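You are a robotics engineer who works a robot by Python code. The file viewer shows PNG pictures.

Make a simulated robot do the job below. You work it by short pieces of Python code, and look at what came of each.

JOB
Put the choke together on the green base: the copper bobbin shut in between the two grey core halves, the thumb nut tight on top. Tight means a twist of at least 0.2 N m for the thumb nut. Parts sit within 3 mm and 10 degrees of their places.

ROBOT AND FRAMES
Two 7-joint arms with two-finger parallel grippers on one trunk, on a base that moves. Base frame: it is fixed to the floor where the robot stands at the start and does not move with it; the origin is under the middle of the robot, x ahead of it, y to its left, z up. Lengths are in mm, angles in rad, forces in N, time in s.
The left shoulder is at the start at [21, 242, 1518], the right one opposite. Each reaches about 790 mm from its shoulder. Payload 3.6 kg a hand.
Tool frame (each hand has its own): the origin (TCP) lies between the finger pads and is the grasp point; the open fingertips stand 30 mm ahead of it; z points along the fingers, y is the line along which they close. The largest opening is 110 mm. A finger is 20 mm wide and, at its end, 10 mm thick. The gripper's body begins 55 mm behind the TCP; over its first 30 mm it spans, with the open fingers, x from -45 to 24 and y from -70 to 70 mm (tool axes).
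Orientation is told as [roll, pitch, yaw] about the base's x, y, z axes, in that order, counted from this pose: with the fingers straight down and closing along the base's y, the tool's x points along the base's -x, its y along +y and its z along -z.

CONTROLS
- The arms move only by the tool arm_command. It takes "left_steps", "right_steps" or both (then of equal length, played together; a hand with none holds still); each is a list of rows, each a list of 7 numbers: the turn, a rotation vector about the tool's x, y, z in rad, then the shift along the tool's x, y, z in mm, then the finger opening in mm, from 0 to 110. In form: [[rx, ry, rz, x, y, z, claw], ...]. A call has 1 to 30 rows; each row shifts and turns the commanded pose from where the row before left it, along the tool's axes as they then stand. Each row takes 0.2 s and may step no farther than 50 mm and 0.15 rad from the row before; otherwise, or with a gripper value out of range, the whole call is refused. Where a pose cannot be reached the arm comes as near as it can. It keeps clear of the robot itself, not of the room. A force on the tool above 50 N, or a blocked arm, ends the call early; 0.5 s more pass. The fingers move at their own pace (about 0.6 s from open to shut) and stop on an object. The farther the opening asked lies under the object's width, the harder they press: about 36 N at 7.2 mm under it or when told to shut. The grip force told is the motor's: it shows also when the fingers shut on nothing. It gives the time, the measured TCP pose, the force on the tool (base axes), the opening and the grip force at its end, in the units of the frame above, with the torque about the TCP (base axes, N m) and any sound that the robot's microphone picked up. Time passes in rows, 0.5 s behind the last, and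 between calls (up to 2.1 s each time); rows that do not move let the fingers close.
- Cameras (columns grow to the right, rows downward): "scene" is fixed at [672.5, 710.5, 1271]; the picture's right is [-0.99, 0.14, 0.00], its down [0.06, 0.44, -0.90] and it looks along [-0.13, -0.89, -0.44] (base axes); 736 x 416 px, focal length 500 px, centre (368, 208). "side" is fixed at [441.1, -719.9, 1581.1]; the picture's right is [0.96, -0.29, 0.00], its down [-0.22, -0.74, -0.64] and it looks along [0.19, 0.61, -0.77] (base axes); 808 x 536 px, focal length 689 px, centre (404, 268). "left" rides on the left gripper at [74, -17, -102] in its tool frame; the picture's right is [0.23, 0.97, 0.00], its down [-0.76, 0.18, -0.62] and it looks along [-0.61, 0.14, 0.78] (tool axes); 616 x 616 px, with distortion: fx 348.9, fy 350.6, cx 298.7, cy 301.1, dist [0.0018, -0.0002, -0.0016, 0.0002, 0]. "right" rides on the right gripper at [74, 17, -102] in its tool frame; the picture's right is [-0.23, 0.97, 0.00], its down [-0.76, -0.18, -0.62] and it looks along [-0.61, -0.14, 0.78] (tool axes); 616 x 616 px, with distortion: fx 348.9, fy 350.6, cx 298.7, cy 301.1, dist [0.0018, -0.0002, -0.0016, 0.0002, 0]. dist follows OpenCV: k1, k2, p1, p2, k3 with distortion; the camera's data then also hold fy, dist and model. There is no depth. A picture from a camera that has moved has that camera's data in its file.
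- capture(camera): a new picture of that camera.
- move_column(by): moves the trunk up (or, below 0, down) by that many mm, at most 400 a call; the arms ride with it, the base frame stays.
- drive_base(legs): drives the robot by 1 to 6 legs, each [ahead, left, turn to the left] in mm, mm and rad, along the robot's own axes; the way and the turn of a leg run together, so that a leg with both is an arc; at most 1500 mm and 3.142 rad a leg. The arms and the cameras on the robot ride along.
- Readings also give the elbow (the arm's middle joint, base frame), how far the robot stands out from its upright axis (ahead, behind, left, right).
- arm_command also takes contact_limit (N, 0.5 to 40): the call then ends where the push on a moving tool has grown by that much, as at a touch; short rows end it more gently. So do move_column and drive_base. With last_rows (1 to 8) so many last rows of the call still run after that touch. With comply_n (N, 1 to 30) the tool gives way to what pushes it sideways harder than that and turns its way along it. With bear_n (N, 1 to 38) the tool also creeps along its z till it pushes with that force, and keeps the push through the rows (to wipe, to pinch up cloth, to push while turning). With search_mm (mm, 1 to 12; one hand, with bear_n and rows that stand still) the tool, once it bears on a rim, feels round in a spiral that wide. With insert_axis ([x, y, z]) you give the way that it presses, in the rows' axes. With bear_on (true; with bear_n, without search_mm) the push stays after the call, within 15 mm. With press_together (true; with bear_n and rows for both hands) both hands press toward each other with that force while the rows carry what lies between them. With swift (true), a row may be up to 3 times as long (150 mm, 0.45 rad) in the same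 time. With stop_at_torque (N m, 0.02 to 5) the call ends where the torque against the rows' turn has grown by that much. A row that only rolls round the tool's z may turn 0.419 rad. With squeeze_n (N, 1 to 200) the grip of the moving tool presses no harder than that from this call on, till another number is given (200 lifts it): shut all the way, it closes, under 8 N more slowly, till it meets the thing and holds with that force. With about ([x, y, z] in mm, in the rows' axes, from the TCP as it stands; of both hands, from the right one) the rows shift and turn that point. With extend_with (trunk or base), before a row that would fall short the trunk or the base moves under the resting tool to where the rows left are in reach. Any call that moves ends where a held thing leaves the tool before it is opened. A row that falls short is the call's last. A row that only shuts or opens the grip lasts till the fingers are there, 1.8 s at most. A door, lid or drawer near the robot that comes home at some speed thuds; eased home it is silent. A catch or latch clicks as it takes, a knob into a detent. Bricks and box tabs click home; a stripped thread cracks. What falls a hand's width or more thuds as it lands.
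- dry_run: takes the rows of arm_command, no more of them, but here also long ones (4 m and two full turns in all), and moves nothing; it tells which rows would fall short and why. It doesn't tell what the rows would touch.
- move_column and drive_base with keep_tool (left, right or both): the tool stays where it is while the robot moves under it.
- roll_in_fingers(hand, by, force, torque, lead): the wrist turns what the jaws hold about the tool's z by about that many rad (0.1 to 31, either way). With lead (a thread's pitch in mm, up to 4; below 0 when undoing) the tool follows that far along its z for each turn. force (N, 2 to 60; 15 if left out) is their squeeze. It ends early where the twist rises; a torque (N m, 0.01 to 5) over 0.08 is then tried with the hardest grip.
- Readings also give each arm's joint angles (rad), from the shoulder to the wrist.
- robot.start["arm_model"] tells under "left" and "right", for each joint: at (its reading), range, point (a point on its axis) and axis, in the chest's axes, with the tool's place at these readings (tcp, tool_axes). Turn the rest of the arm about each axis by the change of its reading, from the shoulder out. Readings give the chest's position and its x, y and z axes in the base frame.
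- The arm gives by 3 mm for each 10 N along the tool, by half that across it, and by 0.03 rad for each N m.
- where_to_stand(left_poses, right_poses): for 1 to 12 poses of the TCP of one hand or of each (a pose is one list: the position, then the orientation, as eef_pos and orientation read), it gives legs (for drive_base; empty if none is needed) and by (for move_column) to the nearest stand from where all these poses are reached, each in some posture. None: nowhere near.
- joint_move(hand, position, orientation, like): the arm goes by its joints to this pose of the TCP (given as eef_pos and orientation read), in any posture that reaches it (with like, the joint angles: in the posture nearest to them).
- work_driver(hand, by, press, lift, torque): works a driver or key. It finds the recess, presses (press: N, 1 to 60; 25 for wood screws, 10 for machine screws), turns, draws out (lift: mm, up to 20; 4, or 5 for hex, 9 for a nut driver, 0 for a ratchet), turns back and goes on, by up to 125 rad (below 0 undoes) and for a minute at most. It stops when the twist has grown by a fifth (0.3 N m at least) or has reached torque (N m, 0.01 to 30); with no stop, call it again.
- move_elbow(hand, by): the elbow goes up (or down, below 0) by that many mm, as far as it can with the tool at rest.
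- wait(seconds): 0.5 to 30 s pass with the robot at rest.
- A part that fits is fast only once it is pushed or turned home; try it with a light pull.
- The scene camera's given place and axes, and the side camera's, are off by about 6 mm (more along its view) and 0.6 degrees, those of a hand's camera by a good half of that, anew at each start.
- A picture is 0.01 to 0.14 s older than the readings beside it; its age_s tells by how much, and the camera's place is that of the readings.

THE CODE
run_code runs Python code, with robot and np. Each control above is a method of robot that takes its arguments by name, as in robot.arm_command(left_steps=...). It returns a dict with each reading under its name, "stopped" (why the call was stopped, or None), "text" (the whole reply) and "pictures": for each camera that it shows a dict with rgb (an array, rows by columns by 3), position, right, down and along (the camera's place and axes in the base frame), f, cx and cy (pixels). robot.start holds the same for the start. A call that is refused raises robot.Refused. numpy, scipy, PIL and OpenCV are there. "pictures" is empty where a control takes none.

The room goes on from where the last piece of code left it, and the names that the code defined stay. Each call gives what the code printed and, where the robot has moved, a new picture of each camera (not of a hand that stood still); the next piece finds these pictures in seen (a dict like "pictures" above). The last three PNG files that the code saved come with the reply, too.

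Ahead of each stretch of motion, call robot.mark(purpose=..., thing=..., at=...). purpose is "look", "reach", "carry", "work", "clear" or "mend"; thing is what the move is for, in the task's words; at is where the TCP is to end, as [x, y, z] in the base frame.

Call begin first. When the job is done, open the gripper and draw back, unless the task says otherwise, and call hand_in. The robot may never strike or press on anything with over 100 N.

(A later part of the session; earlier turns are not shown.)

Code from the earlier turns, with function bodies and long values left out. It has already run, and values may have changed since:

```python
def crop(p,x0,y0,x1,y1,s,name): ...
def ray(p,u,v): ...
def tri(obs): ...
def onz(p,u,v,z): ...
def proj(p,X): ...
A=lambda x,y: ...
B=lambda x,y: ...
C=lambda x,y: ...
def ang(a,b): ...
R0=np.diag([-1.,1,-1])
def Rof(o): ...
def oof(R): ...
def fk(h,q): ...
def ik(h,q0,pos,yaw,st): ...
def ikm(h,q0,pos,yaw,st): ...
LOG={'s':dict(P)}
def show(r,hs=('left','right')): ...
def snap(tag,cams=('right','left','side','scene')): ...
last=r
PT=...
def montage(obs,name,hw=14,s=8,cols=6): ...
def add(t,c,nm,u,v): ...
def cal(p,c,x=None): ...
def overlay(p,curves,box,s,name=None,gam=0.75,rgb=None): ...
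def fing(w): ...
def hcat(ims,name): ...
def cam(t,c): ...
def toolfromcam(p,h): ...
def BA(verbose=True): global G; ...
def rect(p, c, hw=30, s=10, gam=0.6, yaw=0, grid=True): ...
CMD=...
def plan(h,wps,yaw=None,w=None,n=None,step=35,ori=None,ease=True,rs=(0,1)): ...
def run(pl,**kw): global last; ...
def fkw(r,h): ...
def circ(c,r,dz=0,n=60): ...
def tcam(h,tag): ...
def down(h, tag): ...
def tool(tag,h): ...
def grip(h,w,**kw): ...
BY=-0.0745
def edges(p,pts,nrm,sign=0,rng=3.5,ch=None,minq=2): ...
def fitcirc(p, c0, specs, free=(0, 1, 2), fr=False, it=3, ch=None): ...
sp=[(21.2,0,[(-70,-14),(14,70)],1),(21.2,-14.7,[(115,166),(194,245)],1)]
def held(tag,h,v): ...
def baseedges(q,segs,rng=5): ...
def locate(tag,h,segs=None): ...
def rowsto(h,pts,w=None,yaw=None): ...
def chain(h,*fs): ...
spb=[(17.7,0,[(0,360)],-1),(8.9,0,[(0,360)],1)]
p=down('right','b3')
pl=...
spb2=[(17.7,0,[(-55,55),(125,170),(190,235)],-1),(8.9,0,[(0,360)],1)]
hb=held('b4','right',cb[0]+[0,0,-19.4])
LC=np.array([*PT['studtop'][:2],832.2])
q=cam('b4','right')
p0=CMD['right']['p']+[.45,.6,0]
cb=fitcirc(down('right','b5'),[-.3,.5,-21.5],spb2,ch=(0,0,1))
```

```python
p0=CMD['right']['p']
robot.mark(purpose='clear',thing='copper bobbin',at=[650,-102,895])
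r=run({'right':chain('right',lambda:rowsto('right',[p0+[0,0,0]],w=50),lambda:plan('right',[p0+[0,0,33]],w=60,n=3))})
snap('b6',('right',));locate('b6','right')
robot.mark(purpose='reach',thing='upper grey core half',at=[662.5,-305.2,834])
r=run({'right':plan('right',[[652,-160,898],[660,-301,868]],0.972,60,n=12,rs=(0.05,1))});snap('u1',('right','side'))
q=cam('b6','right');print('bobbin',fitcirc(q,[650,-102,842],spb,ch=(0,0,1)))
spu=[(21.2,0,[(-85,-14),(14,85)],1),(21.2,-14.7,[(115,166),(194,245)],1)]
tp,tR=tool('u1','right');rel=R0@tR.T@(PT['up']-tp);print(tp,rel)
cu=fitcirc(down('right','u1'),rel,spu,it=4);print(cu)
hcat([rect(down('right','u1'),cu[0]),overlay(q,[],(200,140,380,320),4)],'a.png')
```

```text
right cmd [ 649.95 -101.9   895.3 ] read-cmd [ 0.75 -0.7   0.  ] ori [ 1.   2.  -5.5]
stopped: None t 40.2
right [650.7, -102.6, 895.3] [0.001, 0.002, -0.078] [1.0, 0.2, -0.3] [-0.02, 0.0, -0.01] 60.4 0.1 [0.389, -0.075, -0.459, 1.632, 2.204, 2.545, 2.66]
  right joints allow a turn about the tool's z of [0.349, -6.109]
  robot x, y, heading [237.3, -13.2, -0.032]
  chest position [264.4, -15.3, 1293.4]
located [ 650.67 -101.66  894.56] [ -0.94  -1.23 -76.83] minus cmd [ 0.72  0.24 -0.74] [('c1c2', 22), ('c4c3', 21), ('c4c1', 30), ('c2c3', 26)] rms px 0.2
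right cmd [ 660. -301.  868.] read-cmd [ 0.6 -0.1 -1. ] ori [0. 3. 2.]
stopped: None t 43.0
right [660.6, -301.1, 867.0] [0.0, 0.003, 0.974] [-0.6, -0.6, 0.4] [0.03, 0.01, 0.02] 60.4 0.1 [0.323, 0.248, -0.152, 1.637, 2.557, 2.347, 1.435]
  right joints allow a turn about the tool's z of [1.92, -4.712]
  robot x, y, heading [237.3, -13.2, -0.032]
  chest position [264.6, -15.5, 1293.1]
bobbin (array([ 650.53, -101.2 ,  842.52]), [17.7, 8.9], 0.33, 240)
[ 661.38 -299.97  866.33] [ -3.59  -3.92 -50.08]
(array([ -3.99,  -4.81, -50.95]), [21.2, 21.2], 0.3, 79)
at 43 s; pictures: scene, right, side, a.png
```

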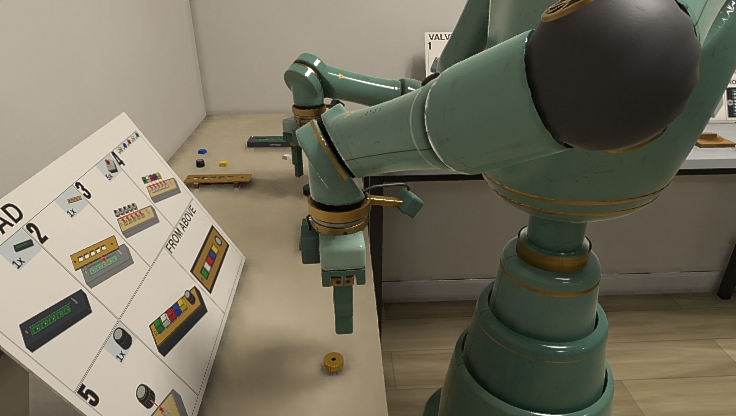

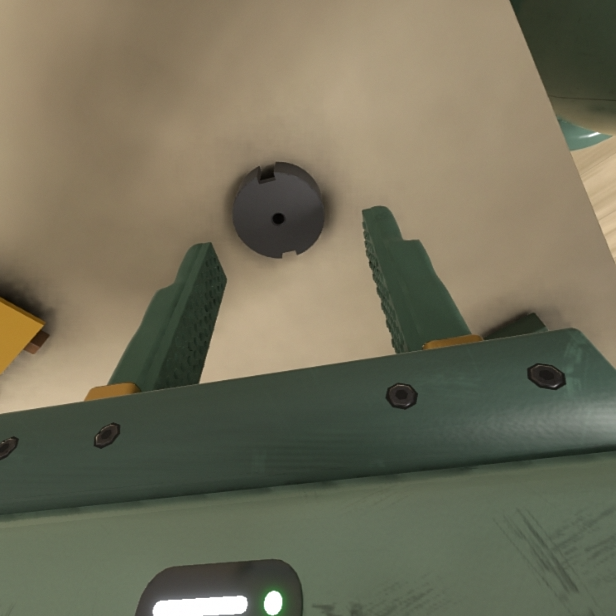

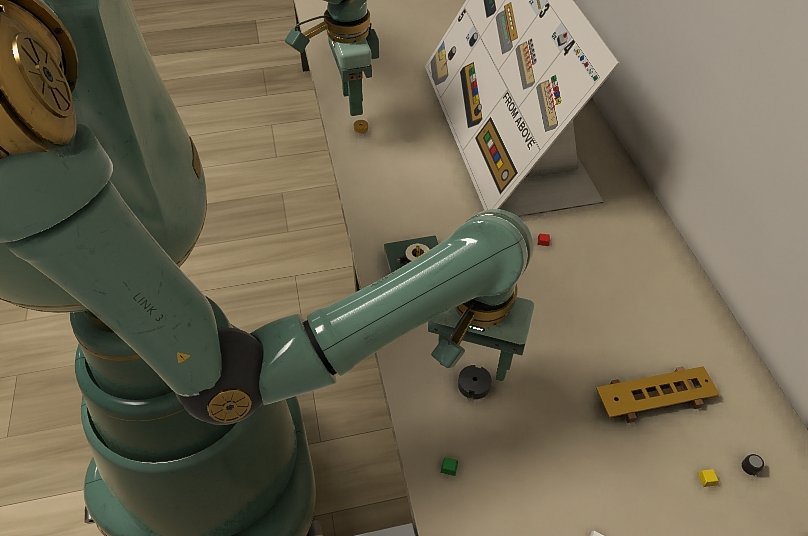

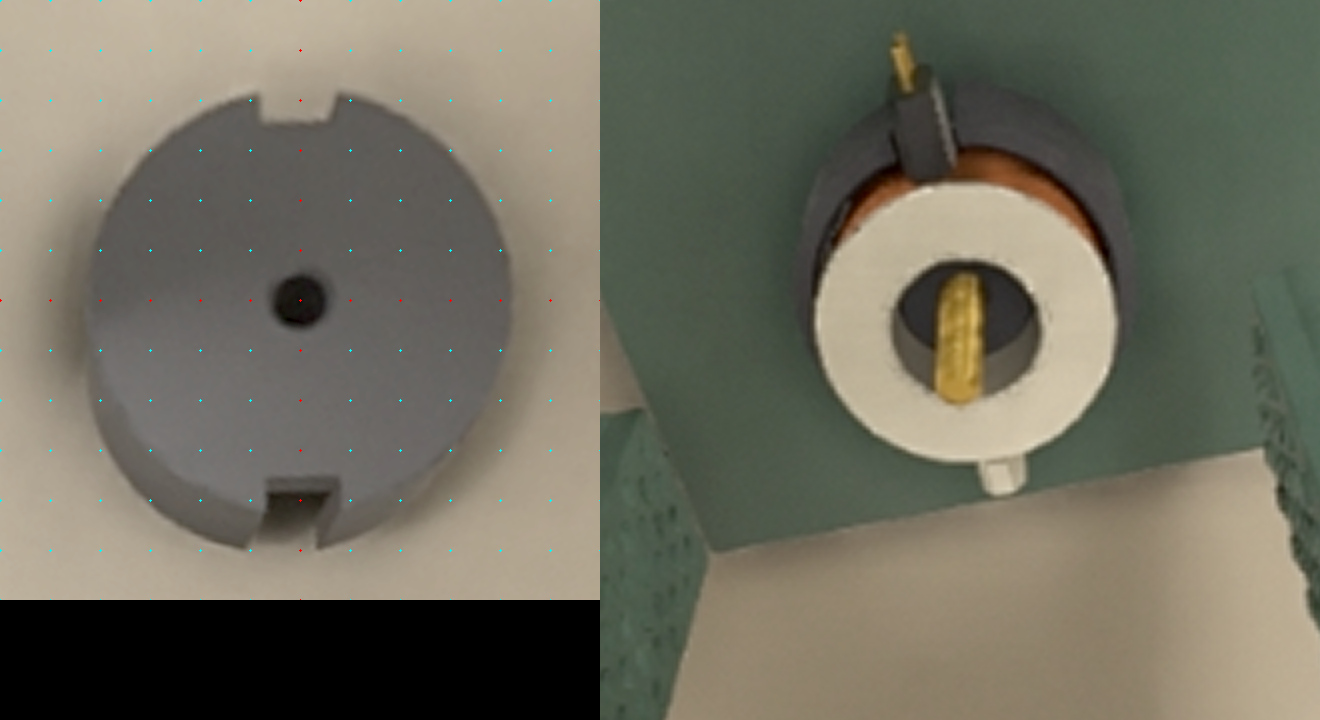

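```python
d=tR@R0@(cu[0]-[0,0.3,-18.3]);print(d)
p0=CMD['right']['p']
r=run({'right':plan('right',[p0+d*[.9,.9,.45],p0+d],0.984,60,n=4)});snap('u2',('right',))
cu=fitcirc(down('right','u2'),[0,0,-18.3],spu,it=4);print(cu)
if cu[3]>60 and cu[2]<.6 and np.abs(cu[0]-[0,0,-18.3]).max()<2.5:
    r=grip('right',0,squeeze_n=20);snap('u3',('right',))
    cu=fitcirc(down('right','u3'),cu[0],sp,it=4);print(cu)
    rect(down('right','u3'),cu[0]).save('a.png')
```

```text
[  1.92  -6.19 -32.65]
right cmd [ 661.92 -307.19  835.35] read-cmd [ 0.58 -0.51  0.05] ori [ 2. -1. -5.]
stopped: None t 44.4
right [662.5, -307.7, 835.4] [0.002, -0.001, 0.979] [0.5, 0.5, 0.6] [0.0, 0.03, 0.03] 60.4 0.1 [0.298, 0.134, -0.026, 1.536, 2.503, 2.203, 1.374]
  right joints allow a turn about the tool's z of [1.396, -4.712]
  robot x, y, heading [237.3, -13.2, -0.032]
  chest position [264.3, -15.3, 1293.7]
(array([  0.71,  -0.52, -18.41]), [21.2, 21.2], 0.28, 75)
right cmd [ 661.92 -307.19  835.35] read-cmd [ 0.88 -1.01  0.35] ori [ 3.  1. -5.]
stopped: None t 45.7
right [662.8, -308.2, 835.7] [0.003, 0.001, 0.979] [-0.5, 0.3, -0.7] [-0.01, -0.01, 0.01] 41.2 17.3 [0.302, 0.136, -0.026, 1.534, 2.501, 2.206, 1.372]
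  right joints allow a turn about the tool's z of [1.396, -4.712]
  robot x, y, heading [237.3, -13.2, -0.032]
  chest position [264.3, -15.5, 1293.6]
(array([  1.77,   0.3 , -18.59]), [21.2, 21.2], 0.31, 61)
at 46 s; pictures: scene, right, side, a.png
```

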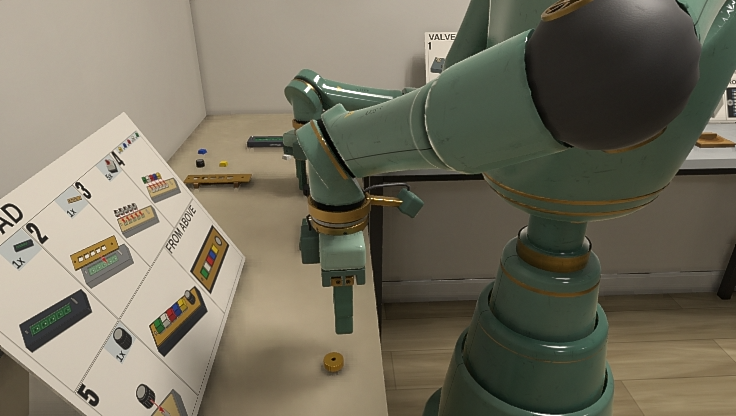

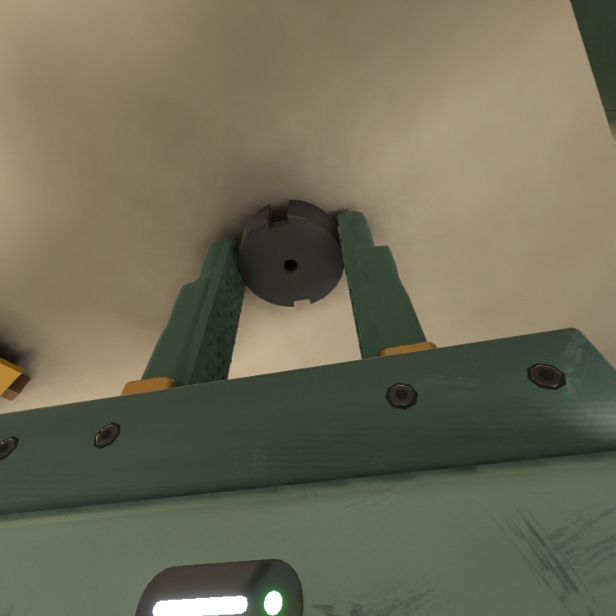

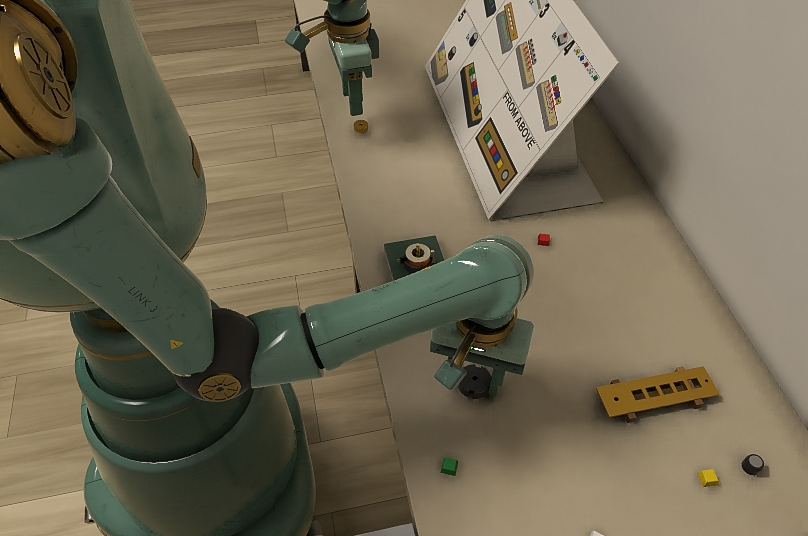

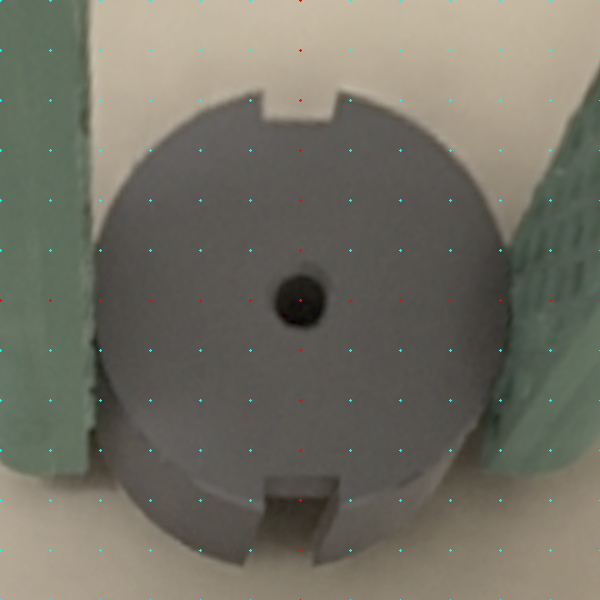

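```python
robot.mark(purpose='carry',thing='upper grey core half',at=[648.4,-102.3,866])
r=run({'right':plan('right',[[661,-301,864],[654,-200,897],[648.5,-115,901],[648.1,-102.0,895]],BY,0,n=14,rs=(0.08,0.95))});snap('u4',('right','side'))
locate('u4','right')
cu=fitcirc(down('right','u4'),cu[0],sp[:1],it=4);print(cu,fitcirc(down('right','u3'),cu[0],sp[:1],it=4))
hb=held('u4','right',cu[0]+[0,0,-14.7]);print(hb,PT['studtop']-hb)
rect(cam('u4','right'),held('u4','right',cu[0]),yaw=BY,hw=45,s=8).save('a.png')
```

```text
right cmd [ 648.1 -102.   895. ] read-cmd [ 2.3 -0.1 -0.9] ori [3.  0.  0.5]
stopped: None t 49.3
right [650.4, -102.1, 894.1] [0.003, 0.0, -0.074] [1.0, 0.6, -0.9] [-0.01, -0.02, -0.01] 41.2 17.7 [0.353, -0.15, -0.382, 1.632, 2.094, 2.543, 2.566]
  right joints allow a turn about the tool's z of [0.0, -6.109]
  robot x, y, heading [237.3, -13.2, -0.032]
  chest position [264.4, -15.5, 1293.9]
located [ 650.61 -102.26  894.5 ] [  0.65  -0.47 -74.47] minus cmd [ 2.51 -0.26 -0.5 ] [('c1c2', 30), ('c4c3', 21), ('c4c1', 30), ('c2c3', 0)] rms px 0.11
(array([  2.35,   0.19, -19.28]), [21.2], 0.07, 38) (array([  2.05,   0.26, -18.9 ]), [21.2], 0.09, 38)
[ 652.98 -102.22  860.52] [-2.87  0.26 -3.97]
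at 49 s; pictures: scene, right, side, a.png
```

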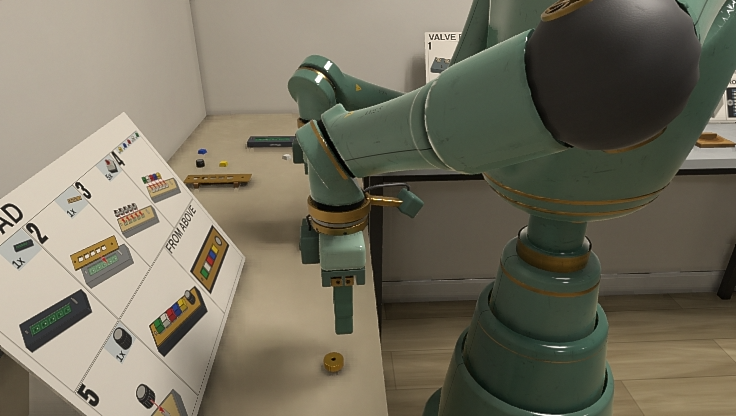

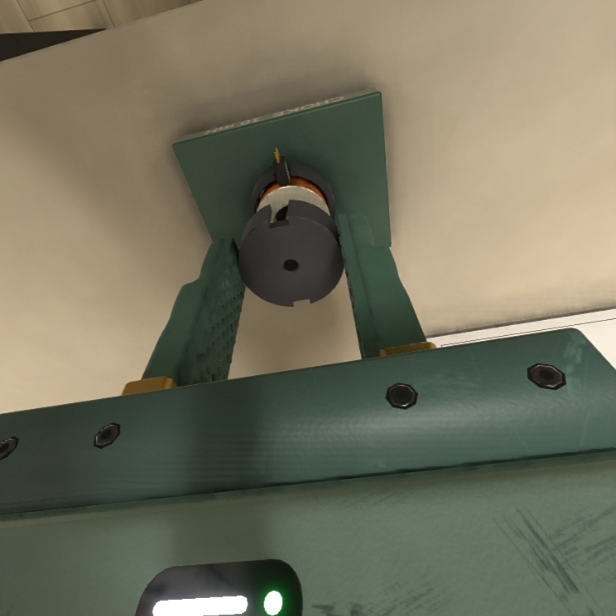

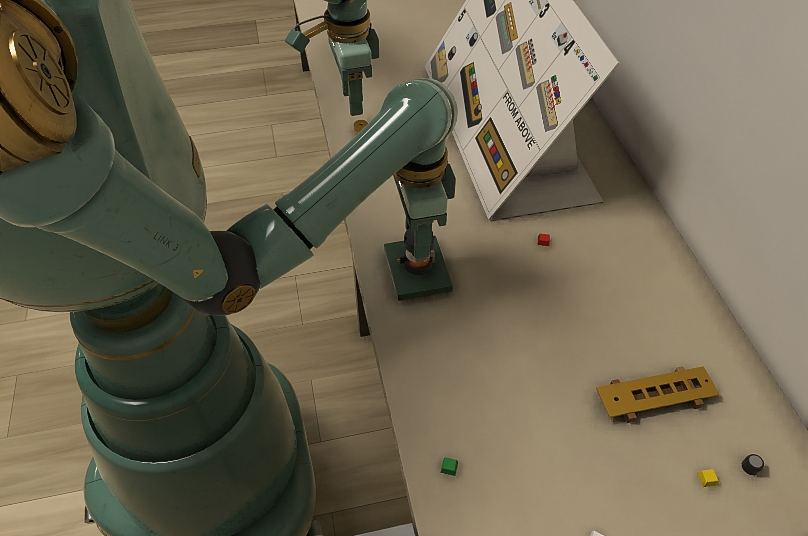

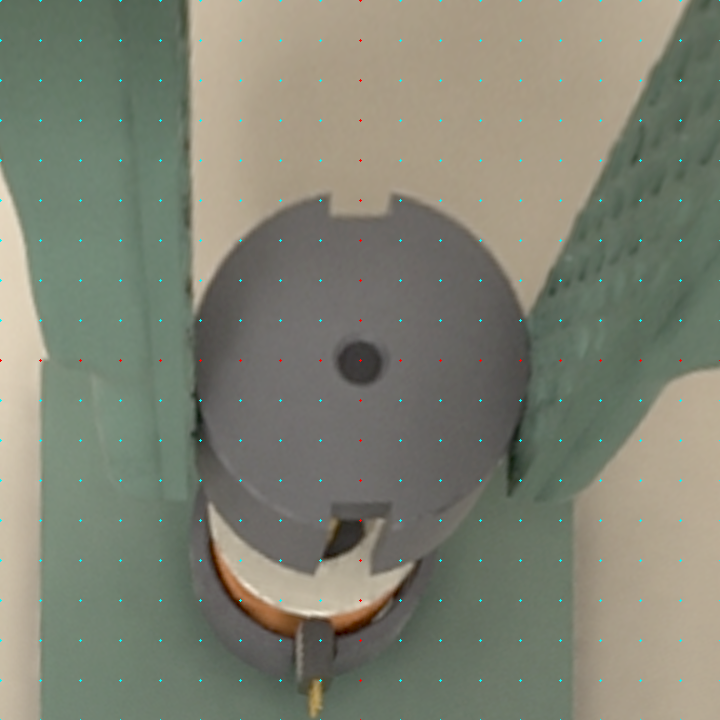

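```python
holdu=np.array([2.0,.27,-18.9])
p0=CMD['right']['p']+[-2.1,.25,0]
r=run({'right':rowsto('right',[p0+[0,0,-d] for d in(1,2)])},contact_limit=6);snap('u5',('right',))
locate('u5','right');hb=held('u5','right',holdu+[0,0,-14.7]);print(hb,PT['studtop']-hb)
```

```text
right cmd [ 646.   -101.75  893.  ] read-cmd [ 0.8  -0.65 -1.1 ] ori [1.  0.  2.5]
stopped: None t 50.1
right [646.8, -102.4, 891.9] [0.001, 0.0, -0.072] [0.3, -0.4, -1.4] [-0.01, 0.03, -0.03] 41.2 16.9 [0.351, -0.129, -0.403, 1.637, 2.124, 2.538, 2.594]
  right joints allow a turn about the tool's z of [0.0, -6.109]
  robot x, y, heading [237.3, -13.2, -0.032]
  chest position [264.3, -15.3, 1293.8]
located [ 647.23 -102.04  892.75] [ -1.34  -0.58 -72.49] minus cmd [ 1.23 -0.29 -0.25] [('c1c2', 30), ('c4c3', 19), ('c4c1', 30), ('c2c3', 2)] rms px 0.33
[ 649.26 -101.97  859.15] [ 0.86  0.01 -2.6 ]
at 50 s; pictures: scene, side
```

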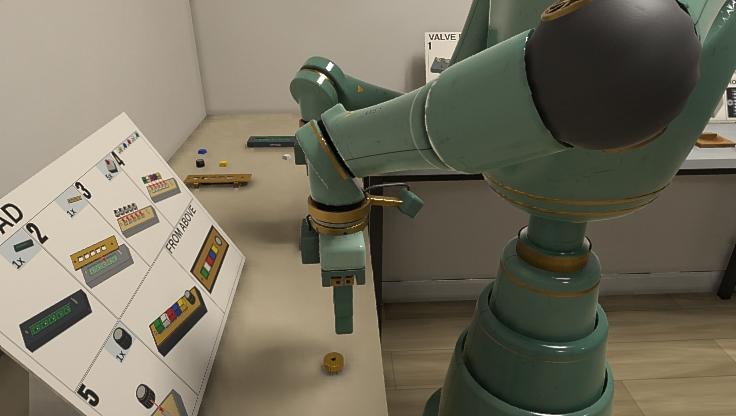

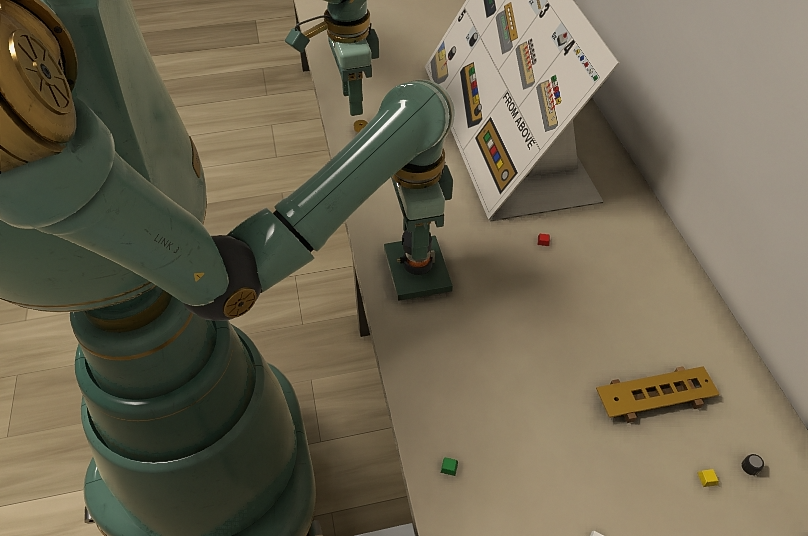

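```python
p0=CMD['right']['p']+[1.1,0,0]
r=run({'right':rowsto('right',[p0+[0,0,-d] for d in(1,3,5,8,12,15,17,19,21.5,24,26,27.3,28.2)])},contact_limit=6);snap('u6',('right','side'))
locate('u6','right');hb=held('u6','right',holdu+[0,0,-14.7]);print(hb,PT['studtop']-hb)
overlay(LOG['u6']['right'],[],(215,150,365,325),6,'a.png',gam=.55)
```

```text
right cmd [ 647.1  -101.75  864.8 ] read-cmd [1.5  0.05 1.5 ] ori [-3.  -1.   0.5]
stopped: None t 53.0
right [648.6, -101.7, 866.3] [-0.003, -0.001, -0.074] [1.5, 0.2, 3.9] [-0.03, -0.03, 0.0] 41.2 17.8 [0.335, -0.122, -0.407, 1.567, 2.253, 2.361, 2.724]
  right joints allow a turn about the tool's z of [0.0, -6.109]
  robot x, y, heading [237.3, -13.2, -0.032]
  chest position [264.4, -15.4, 1293.3]
located [ 648.51 -101.83  864.95] [ -2.96   0.1  -73.63] minus cmd [ 1.41 -0.08  0.15] [('c1c2', 30), ('c4c3', 20), ('c4c1', 30), ('c2c3', 14)] rms px 0.37
[ 650.51 -101.81  831.35] [-0.4  -0.15 25.2 ]
at 53 s; pictures: scene, right, side, a.png
```

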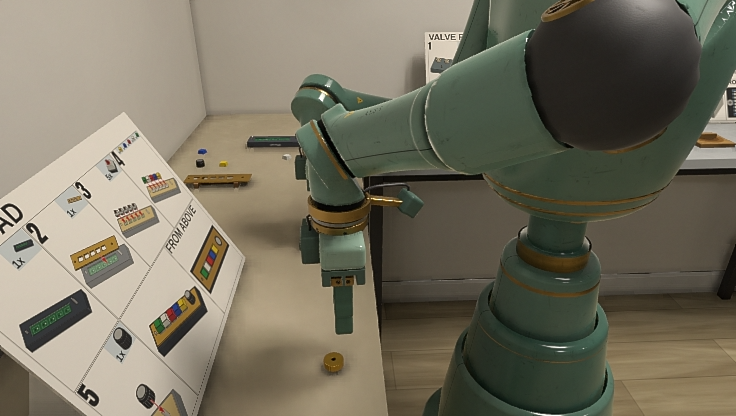

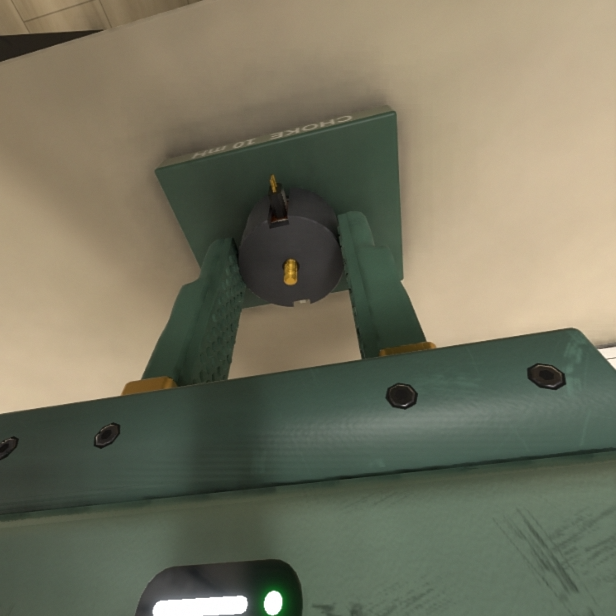

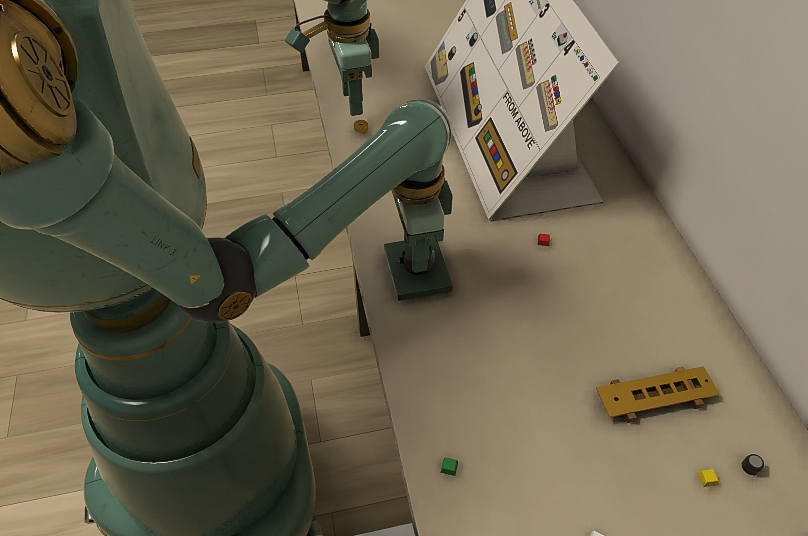

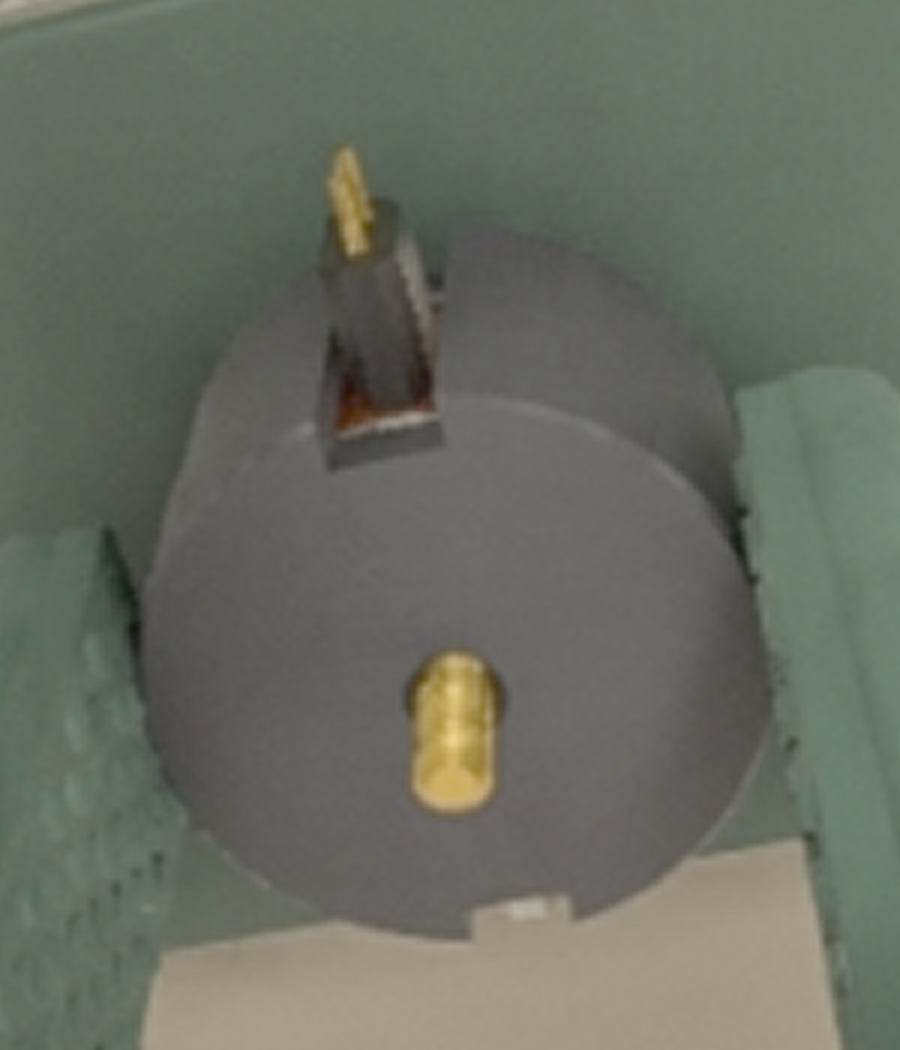

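```python
p0=CMD['right']['p']
robot.mark(purpose='clear',thing='upper grey core half',at=[640,-370,905])
r=run({'right':chain('right',lambda:rowsto('right',[p0],w=58),lambda:plan('right',[p0+[0,-1,30],p0+[0,-50,42],[640,-370,905]],n=13))})
snap('n0',('left','side'))
tp,tR=tool('h1','left');print(tp,PT['nut']-tp)
robot.mark(purpose='reach',thing='thumb nut',at=[653,234,835.5])
r=run({'left':plan('left',[[651,232.5,865],[652.5,233.9,837]],-0.03,44,n=6)});snap('n1',('left','side','scene'))
spn=[(12.5,0,[(-85,85)],1)]
cn=fitcirc(down('left','n1'),[0,0,-20],spn,it=5,ch=(0,0,1));print(cn,tool('n1','left')[0])
print(fitcirc(cam('h1','left'),PT['nut'],spn,free=(0,1),fr=True,ch=(0,0,1)))
hcat([rect(down('left','n1'),cn[0]),overlay(LOG['n1']['scene'],[],(300,310,370,390),8)],'a.png')
overlay(LOG['n1']['side'],[],(375,225,465,305),9,'b.png')
```

```text
right cmd [ 640. -370.  905.] read-cmd [ 1.2  0.8 -1. ] ori [1.  2.  2.5]
stopped: None t 56.8
right [641.2, -369.2, 904.0] [0.001, 0.002, -0.072] [0.1, 1.0, -0.8] [0.0, 0.0, -0.01] 58.2 0.2 [0.284, 0.382, -0.019, 1.749, 2.541, 2.531, 2.267]
  right joints allow a turn about the tool's z of [1.396, -5.585]
  robot x, y, heading [237.3, -13.2, -0.032]
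  chest position [264.5, -15.6, 1293.1]
[641.03 222.52 898.73] [ 12.09  11.48 -82.6 ]
left cmd [652.5 233.9 837. ] read-cmd [-0.2  1.  -1.6] ori [ 3.  2. -0.]
stopped: None t 58.4
left [652.3, 234.9, 835.4] [0.003, 0.002, -0.03] [-0.1, -1.6, 0.7] [0.03, -0.02, 0.02] 44.5 0.1 [1.15, 0.82, -1.777, 1.655, 1.489, -1.25, 1.33]
  left joints allow a turn about the tool's z of [4.189, -1.571]
  robot x, y, heading [237.3, -13.2, -0.032]
  chest position [264.5, -15.5, 1293.1]
(array([ -3.61,  -1.69, -14.7 ]), [12.5], 0.4, 57) [653.37 234.52 834.56]
(array([653.08, 233.74, 816.13]), [12.93], 0.12, 57)
at 58 s; pictures: scene, right, left, side, a.png, b.png
```

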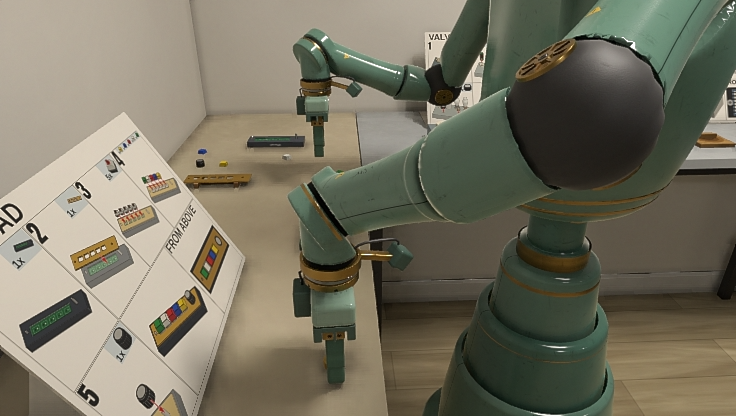

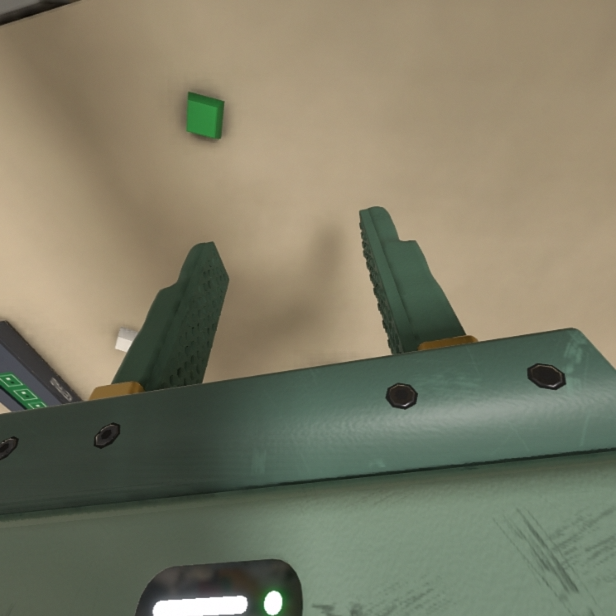

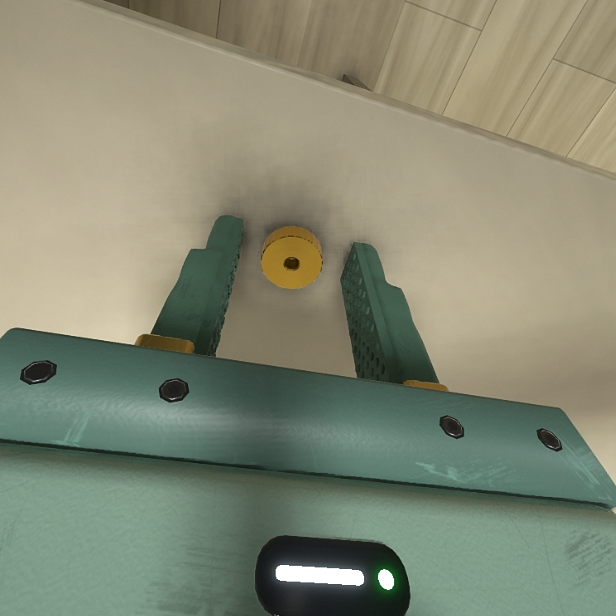

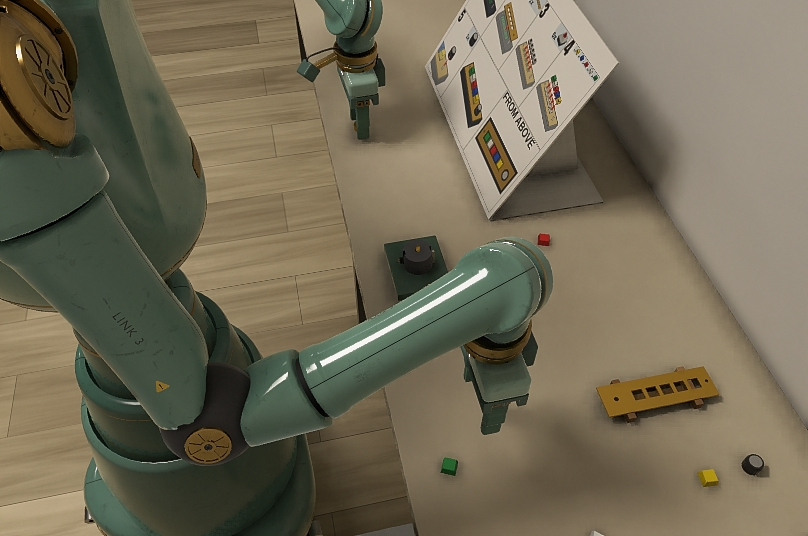

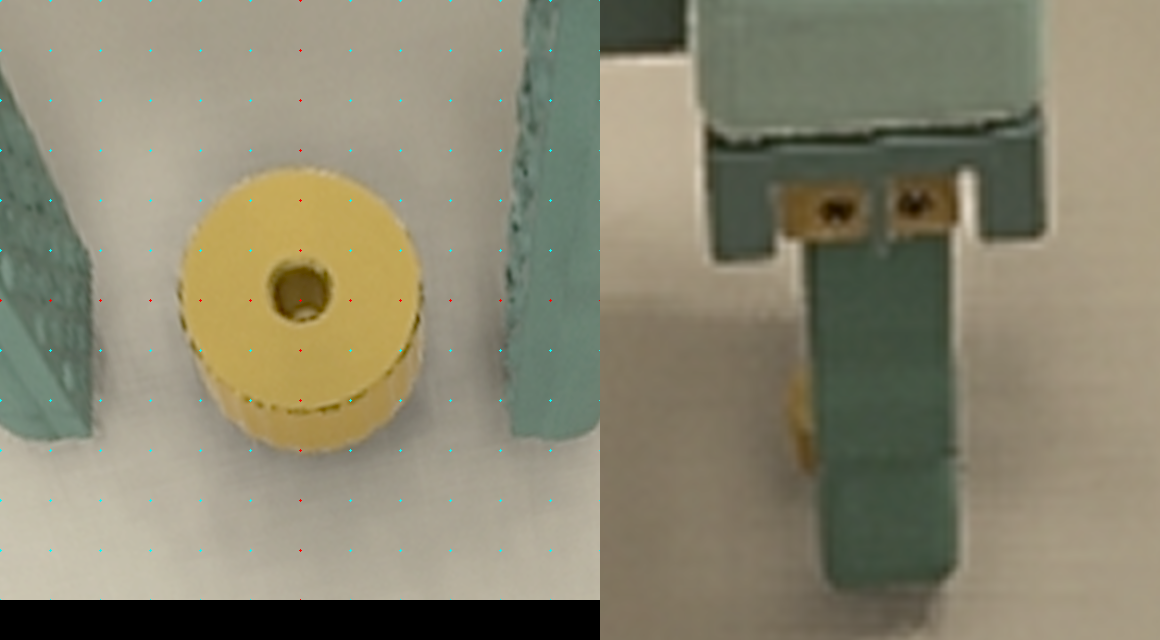

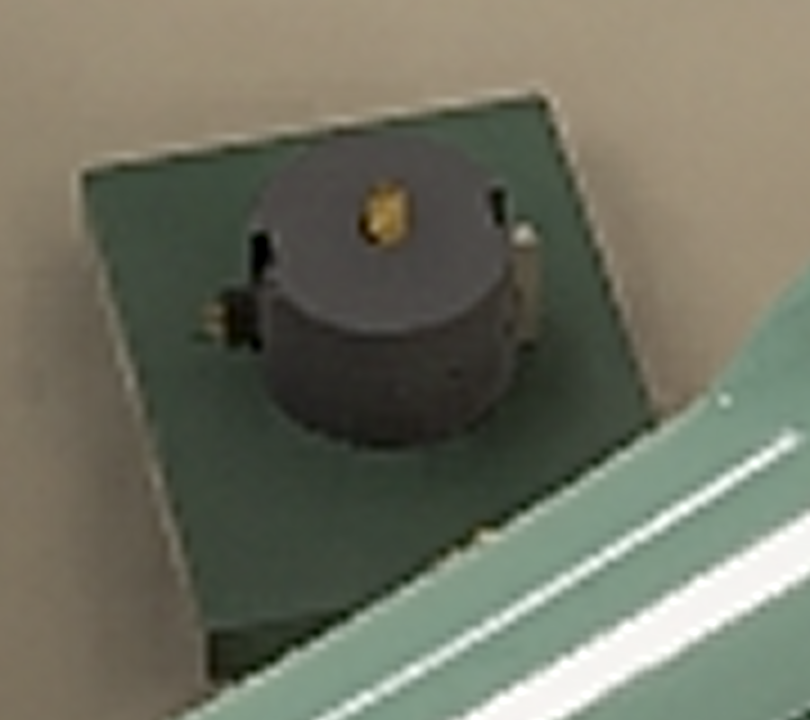

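```python
p=down('left','n1');uv=proj(p,cn[0]+[0.95,-.1,0])[0];print(uv)
add('n1','left','nut',*uv);BA(False)
p=down('left','n1');tp,tR=tool('n1','left');rel=R0@tR.T@(PT['nut']-tp);print(tp,rel,fkw(last,'left'))
hcat([rect(cam(t,'left'),PT['nut'],hw=16,s=14) for t in('c1','h1','n1')],'a.png')
```

```text
[291.58 263.94]
left [ 0.86 -0.78 -1.3 ] [0.1  0.09 0.4 ] [0.23 0.43 1.07]
right [ 3.52 -1.08  2.89] [-0.24  0.31 -0.25] [0.27 0.43 1.04]
side [-1.24 -4.72  3.54] [ 0.24  0.15 -0.06] [3.47 3.39 2.81]
scene [ 1.26  3.9  -4.61] [-0.26 -0.76 -0.34] [2.71 2.96 3.62]
bob [ 696.21 -454.38  820.74] [0.95 0.85 1.45]
c1 [614.69 -49.86 817.12] [0.68 0.43 1.17]
c2 [693.3  -55.44 817.13] [0.75 0.46 1.17]
c3 [ 685.97 -154.07  817.14] [0.71 0.42 1.17]
c4 [ 607.13 -147.82  817.12] [0.68 0.44 1.17]
keytop [ 671.65 -103.55  841.32] [0.69 0.38 1.15]
low [ 750.43 -155.28  816.29] [0.79 0.43 1.19]
nut [653.05 233.78 816.21] [0.81 0.63 1.32]
studtop [ 650.08 -102.01  856.59] [0.66 0.37 1.13]
up [ 662.47 -305.18  816.3 ] [0.72 0.51 1.2 ]
G [  9.89  56.77  29.91  23.84  25.66 -65.71  23.87  46.78 -65.72]
rms 0.483326604355331
[653.48 235.   834.68] [ -0.32  -1.31 -18.47] [652.42 233.62 835.34]
at 58 s; pictures: a.png
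```

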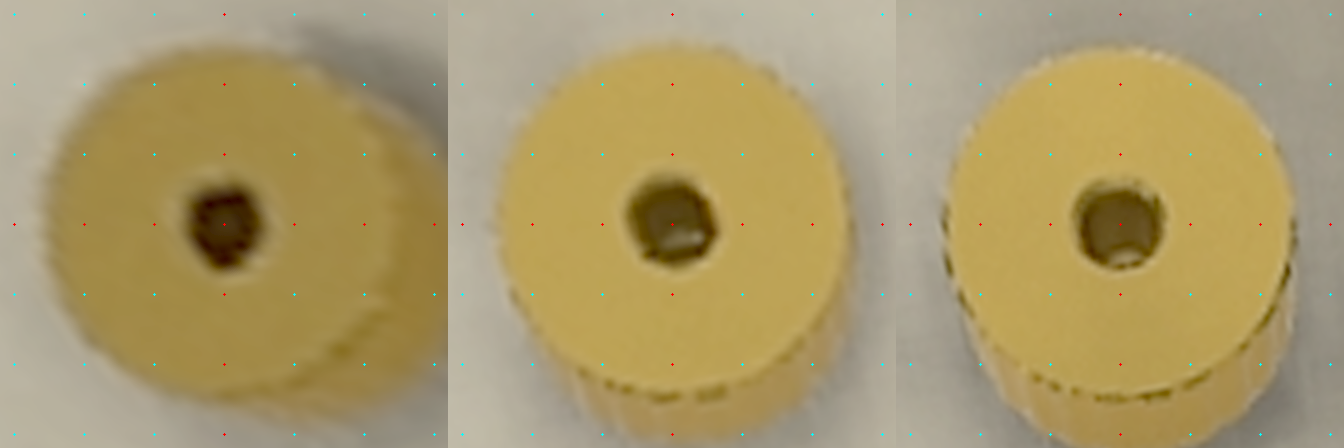

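```python
p0=CMD['left']['p']+[0,-1.1,0]
r=run({'left':chain('left',lambda:rowsto('left',[p0],w=34),lambda:rowsto('left',[p0],w=0))},squeeze_n=20);snap('n2',('left',))
if 21<r['left_opening']<26:
    robot.mark(purpose='carry',thing='thumb nut',at=[650,-102,888])
    pl=plan('left',[[652,226,866],[651,100,899],[650.2,-85,903],[650.1,-102,897]],-0.06,0,n=14)
    print(robot.dry_run(left_steps=pl[0])['text'])
    r=run({'left':pl});snap('n3',('left','side','scene'))
    locate('n3','left')
    hcat([rect(down('left',t),[0,0,-18.7],hw=20,s=14) for t in('n2','n3')],'a.png')
    overlay(LOG['n3']['scene'],[],(285,170,360,255),9,'b.png')
```

```text
left cmd [652.5 232.8 837. ] read-cmd [-0.5  1.8 -0.5] ori [0. 5. 2.]
stopped: None t 59.6
left [652.0, 234.6, 836.5] [0.0, 0.005, -0.028] [-0.7, 0.4, 1.7] [0.02, -0.01, 0.03] 24.6 17.8 [1.152, 0.82, -1.777, 1.656, 1.492, -1.253, 1.333]
  left joints allow a turn about the tool's z of [4.363, -1.571]
  robot x, y, heading [237.3, -13.2, -0.032]
  chest position [264.3, -15.5, 1293.1]
every row is in reach
left cmd [ 650.1 -102.   897. ] read-cmd [-0.3 -0.2 -1.6] ori [-2.  0.  7.]
stopped: None t 62.9
left [649.8, -102.2, 895.4] [-0.002, 0.0, -0.053] [-0.1, -0.1, -1.1] [0.0, 0.01, -0.03] 24.6 16.8 [1.253, -0.077, -1.752, 1.204, 1.707, -1.548, 1.792]
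  left joints allow a turn about the tool's z of [4.712, -1.222]
  robot x, y, heading [237.3, -13.2, -0.032]
  chest position [264.4, -15.7, 1294.1]
located [ 649.91 -100.87  895.4 ] [ -0.93  -2.11 -55.67] minus cmd [-0.19  1.13 -1.6 ] [('c1c2', 29), ('c4c3', 30), ('c4c1', 30), ('c2c3', 8)] rms px 0.32
at 63 s; pictures: scene, left, side, a.png, b.png
```

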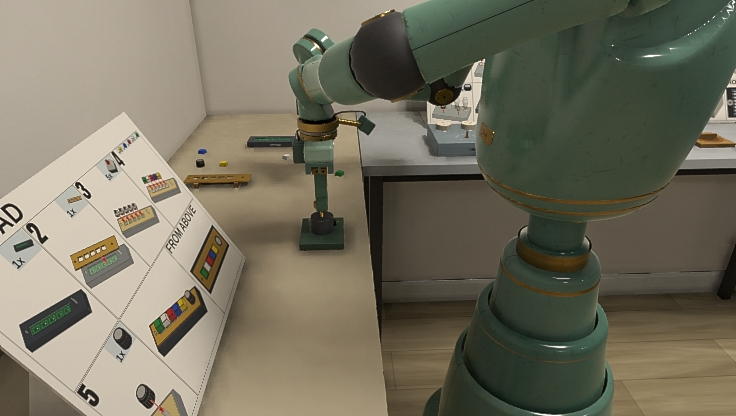

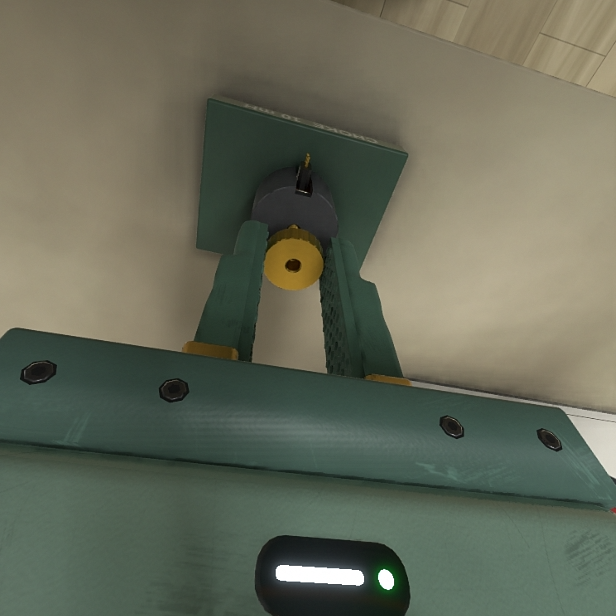

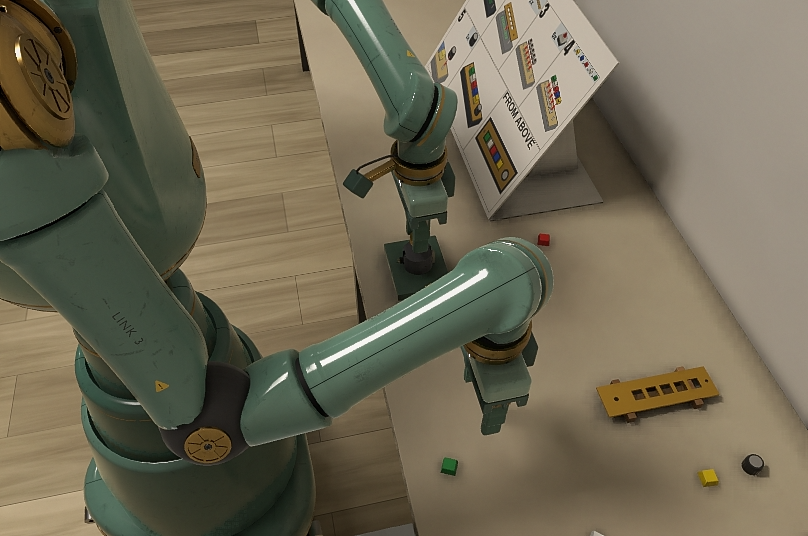

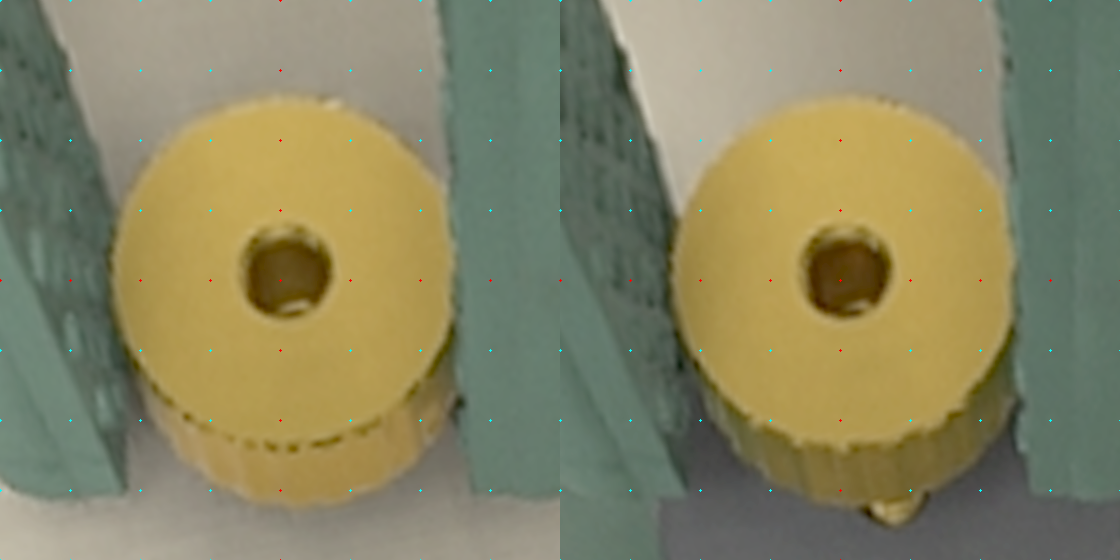

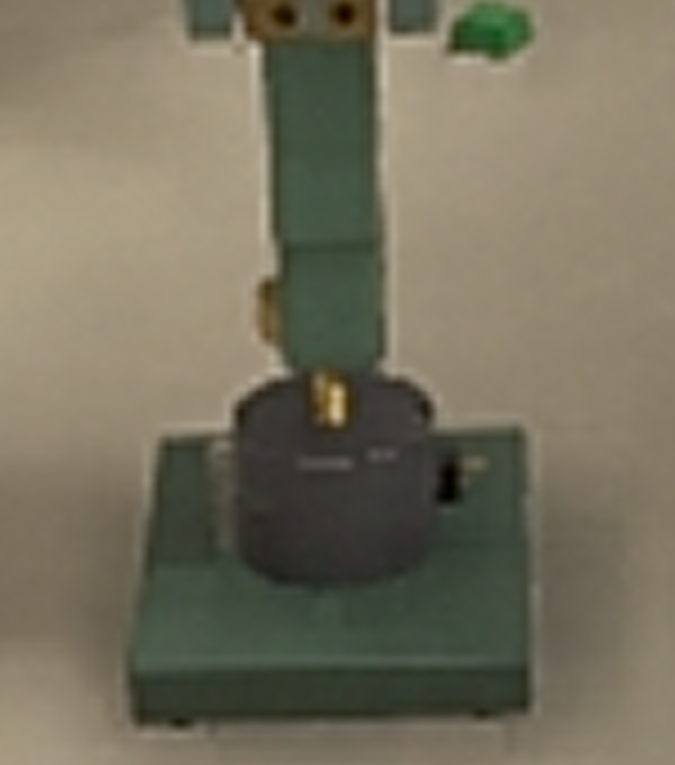

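```python
def fingw(tag,h,w):
    tp,tR=tool(tag,h);return [tp+np.array([[10,s*(w/2+k),-10],[10,s*(w/2+k),30],[-10,s*(w/2+k),30],[-10,s*(w/2+k),-10]])@tR.T for s in(1,-1) for k in(0,)]
N=held('n3','left',[.65,-.35,-18.7]);print(N);CT=np.array([*PT['studtop'][:2],846.8])
cur=[circ(N,12.7,n=30),circ(CT,21.2),[PT['studtop']]]+fingw('n3','left',26)
hcat([overlay(cam('n3','scene'),cur,(302,188,342,238),16),overlay(cam('n3','side'),cur,(396,225,442,283),14)],'a.png')
hcat([overlay(cam('s','scene'),[circ(PT['nut'],12.7,n=30),circ(PT['nut'],12.7,-9,n=30)],(313,340,353,390),16),overlay(cam('n1','scene'),[circ(PT['nut'],12.7,n=30)]+fingw('n1','left',48),(313,340,353,390),16)],'b.png')
overlay(cam('n3','left'),cur+[circ(CT,2.5,n=24),circ(CT,21.2,-29.4)],(230,150,360,300),7,'c.png')
```

```text
[ 650.58 -101.28  876.7 ]
at 63 s; pictures: a.png, b.png, c.png
```

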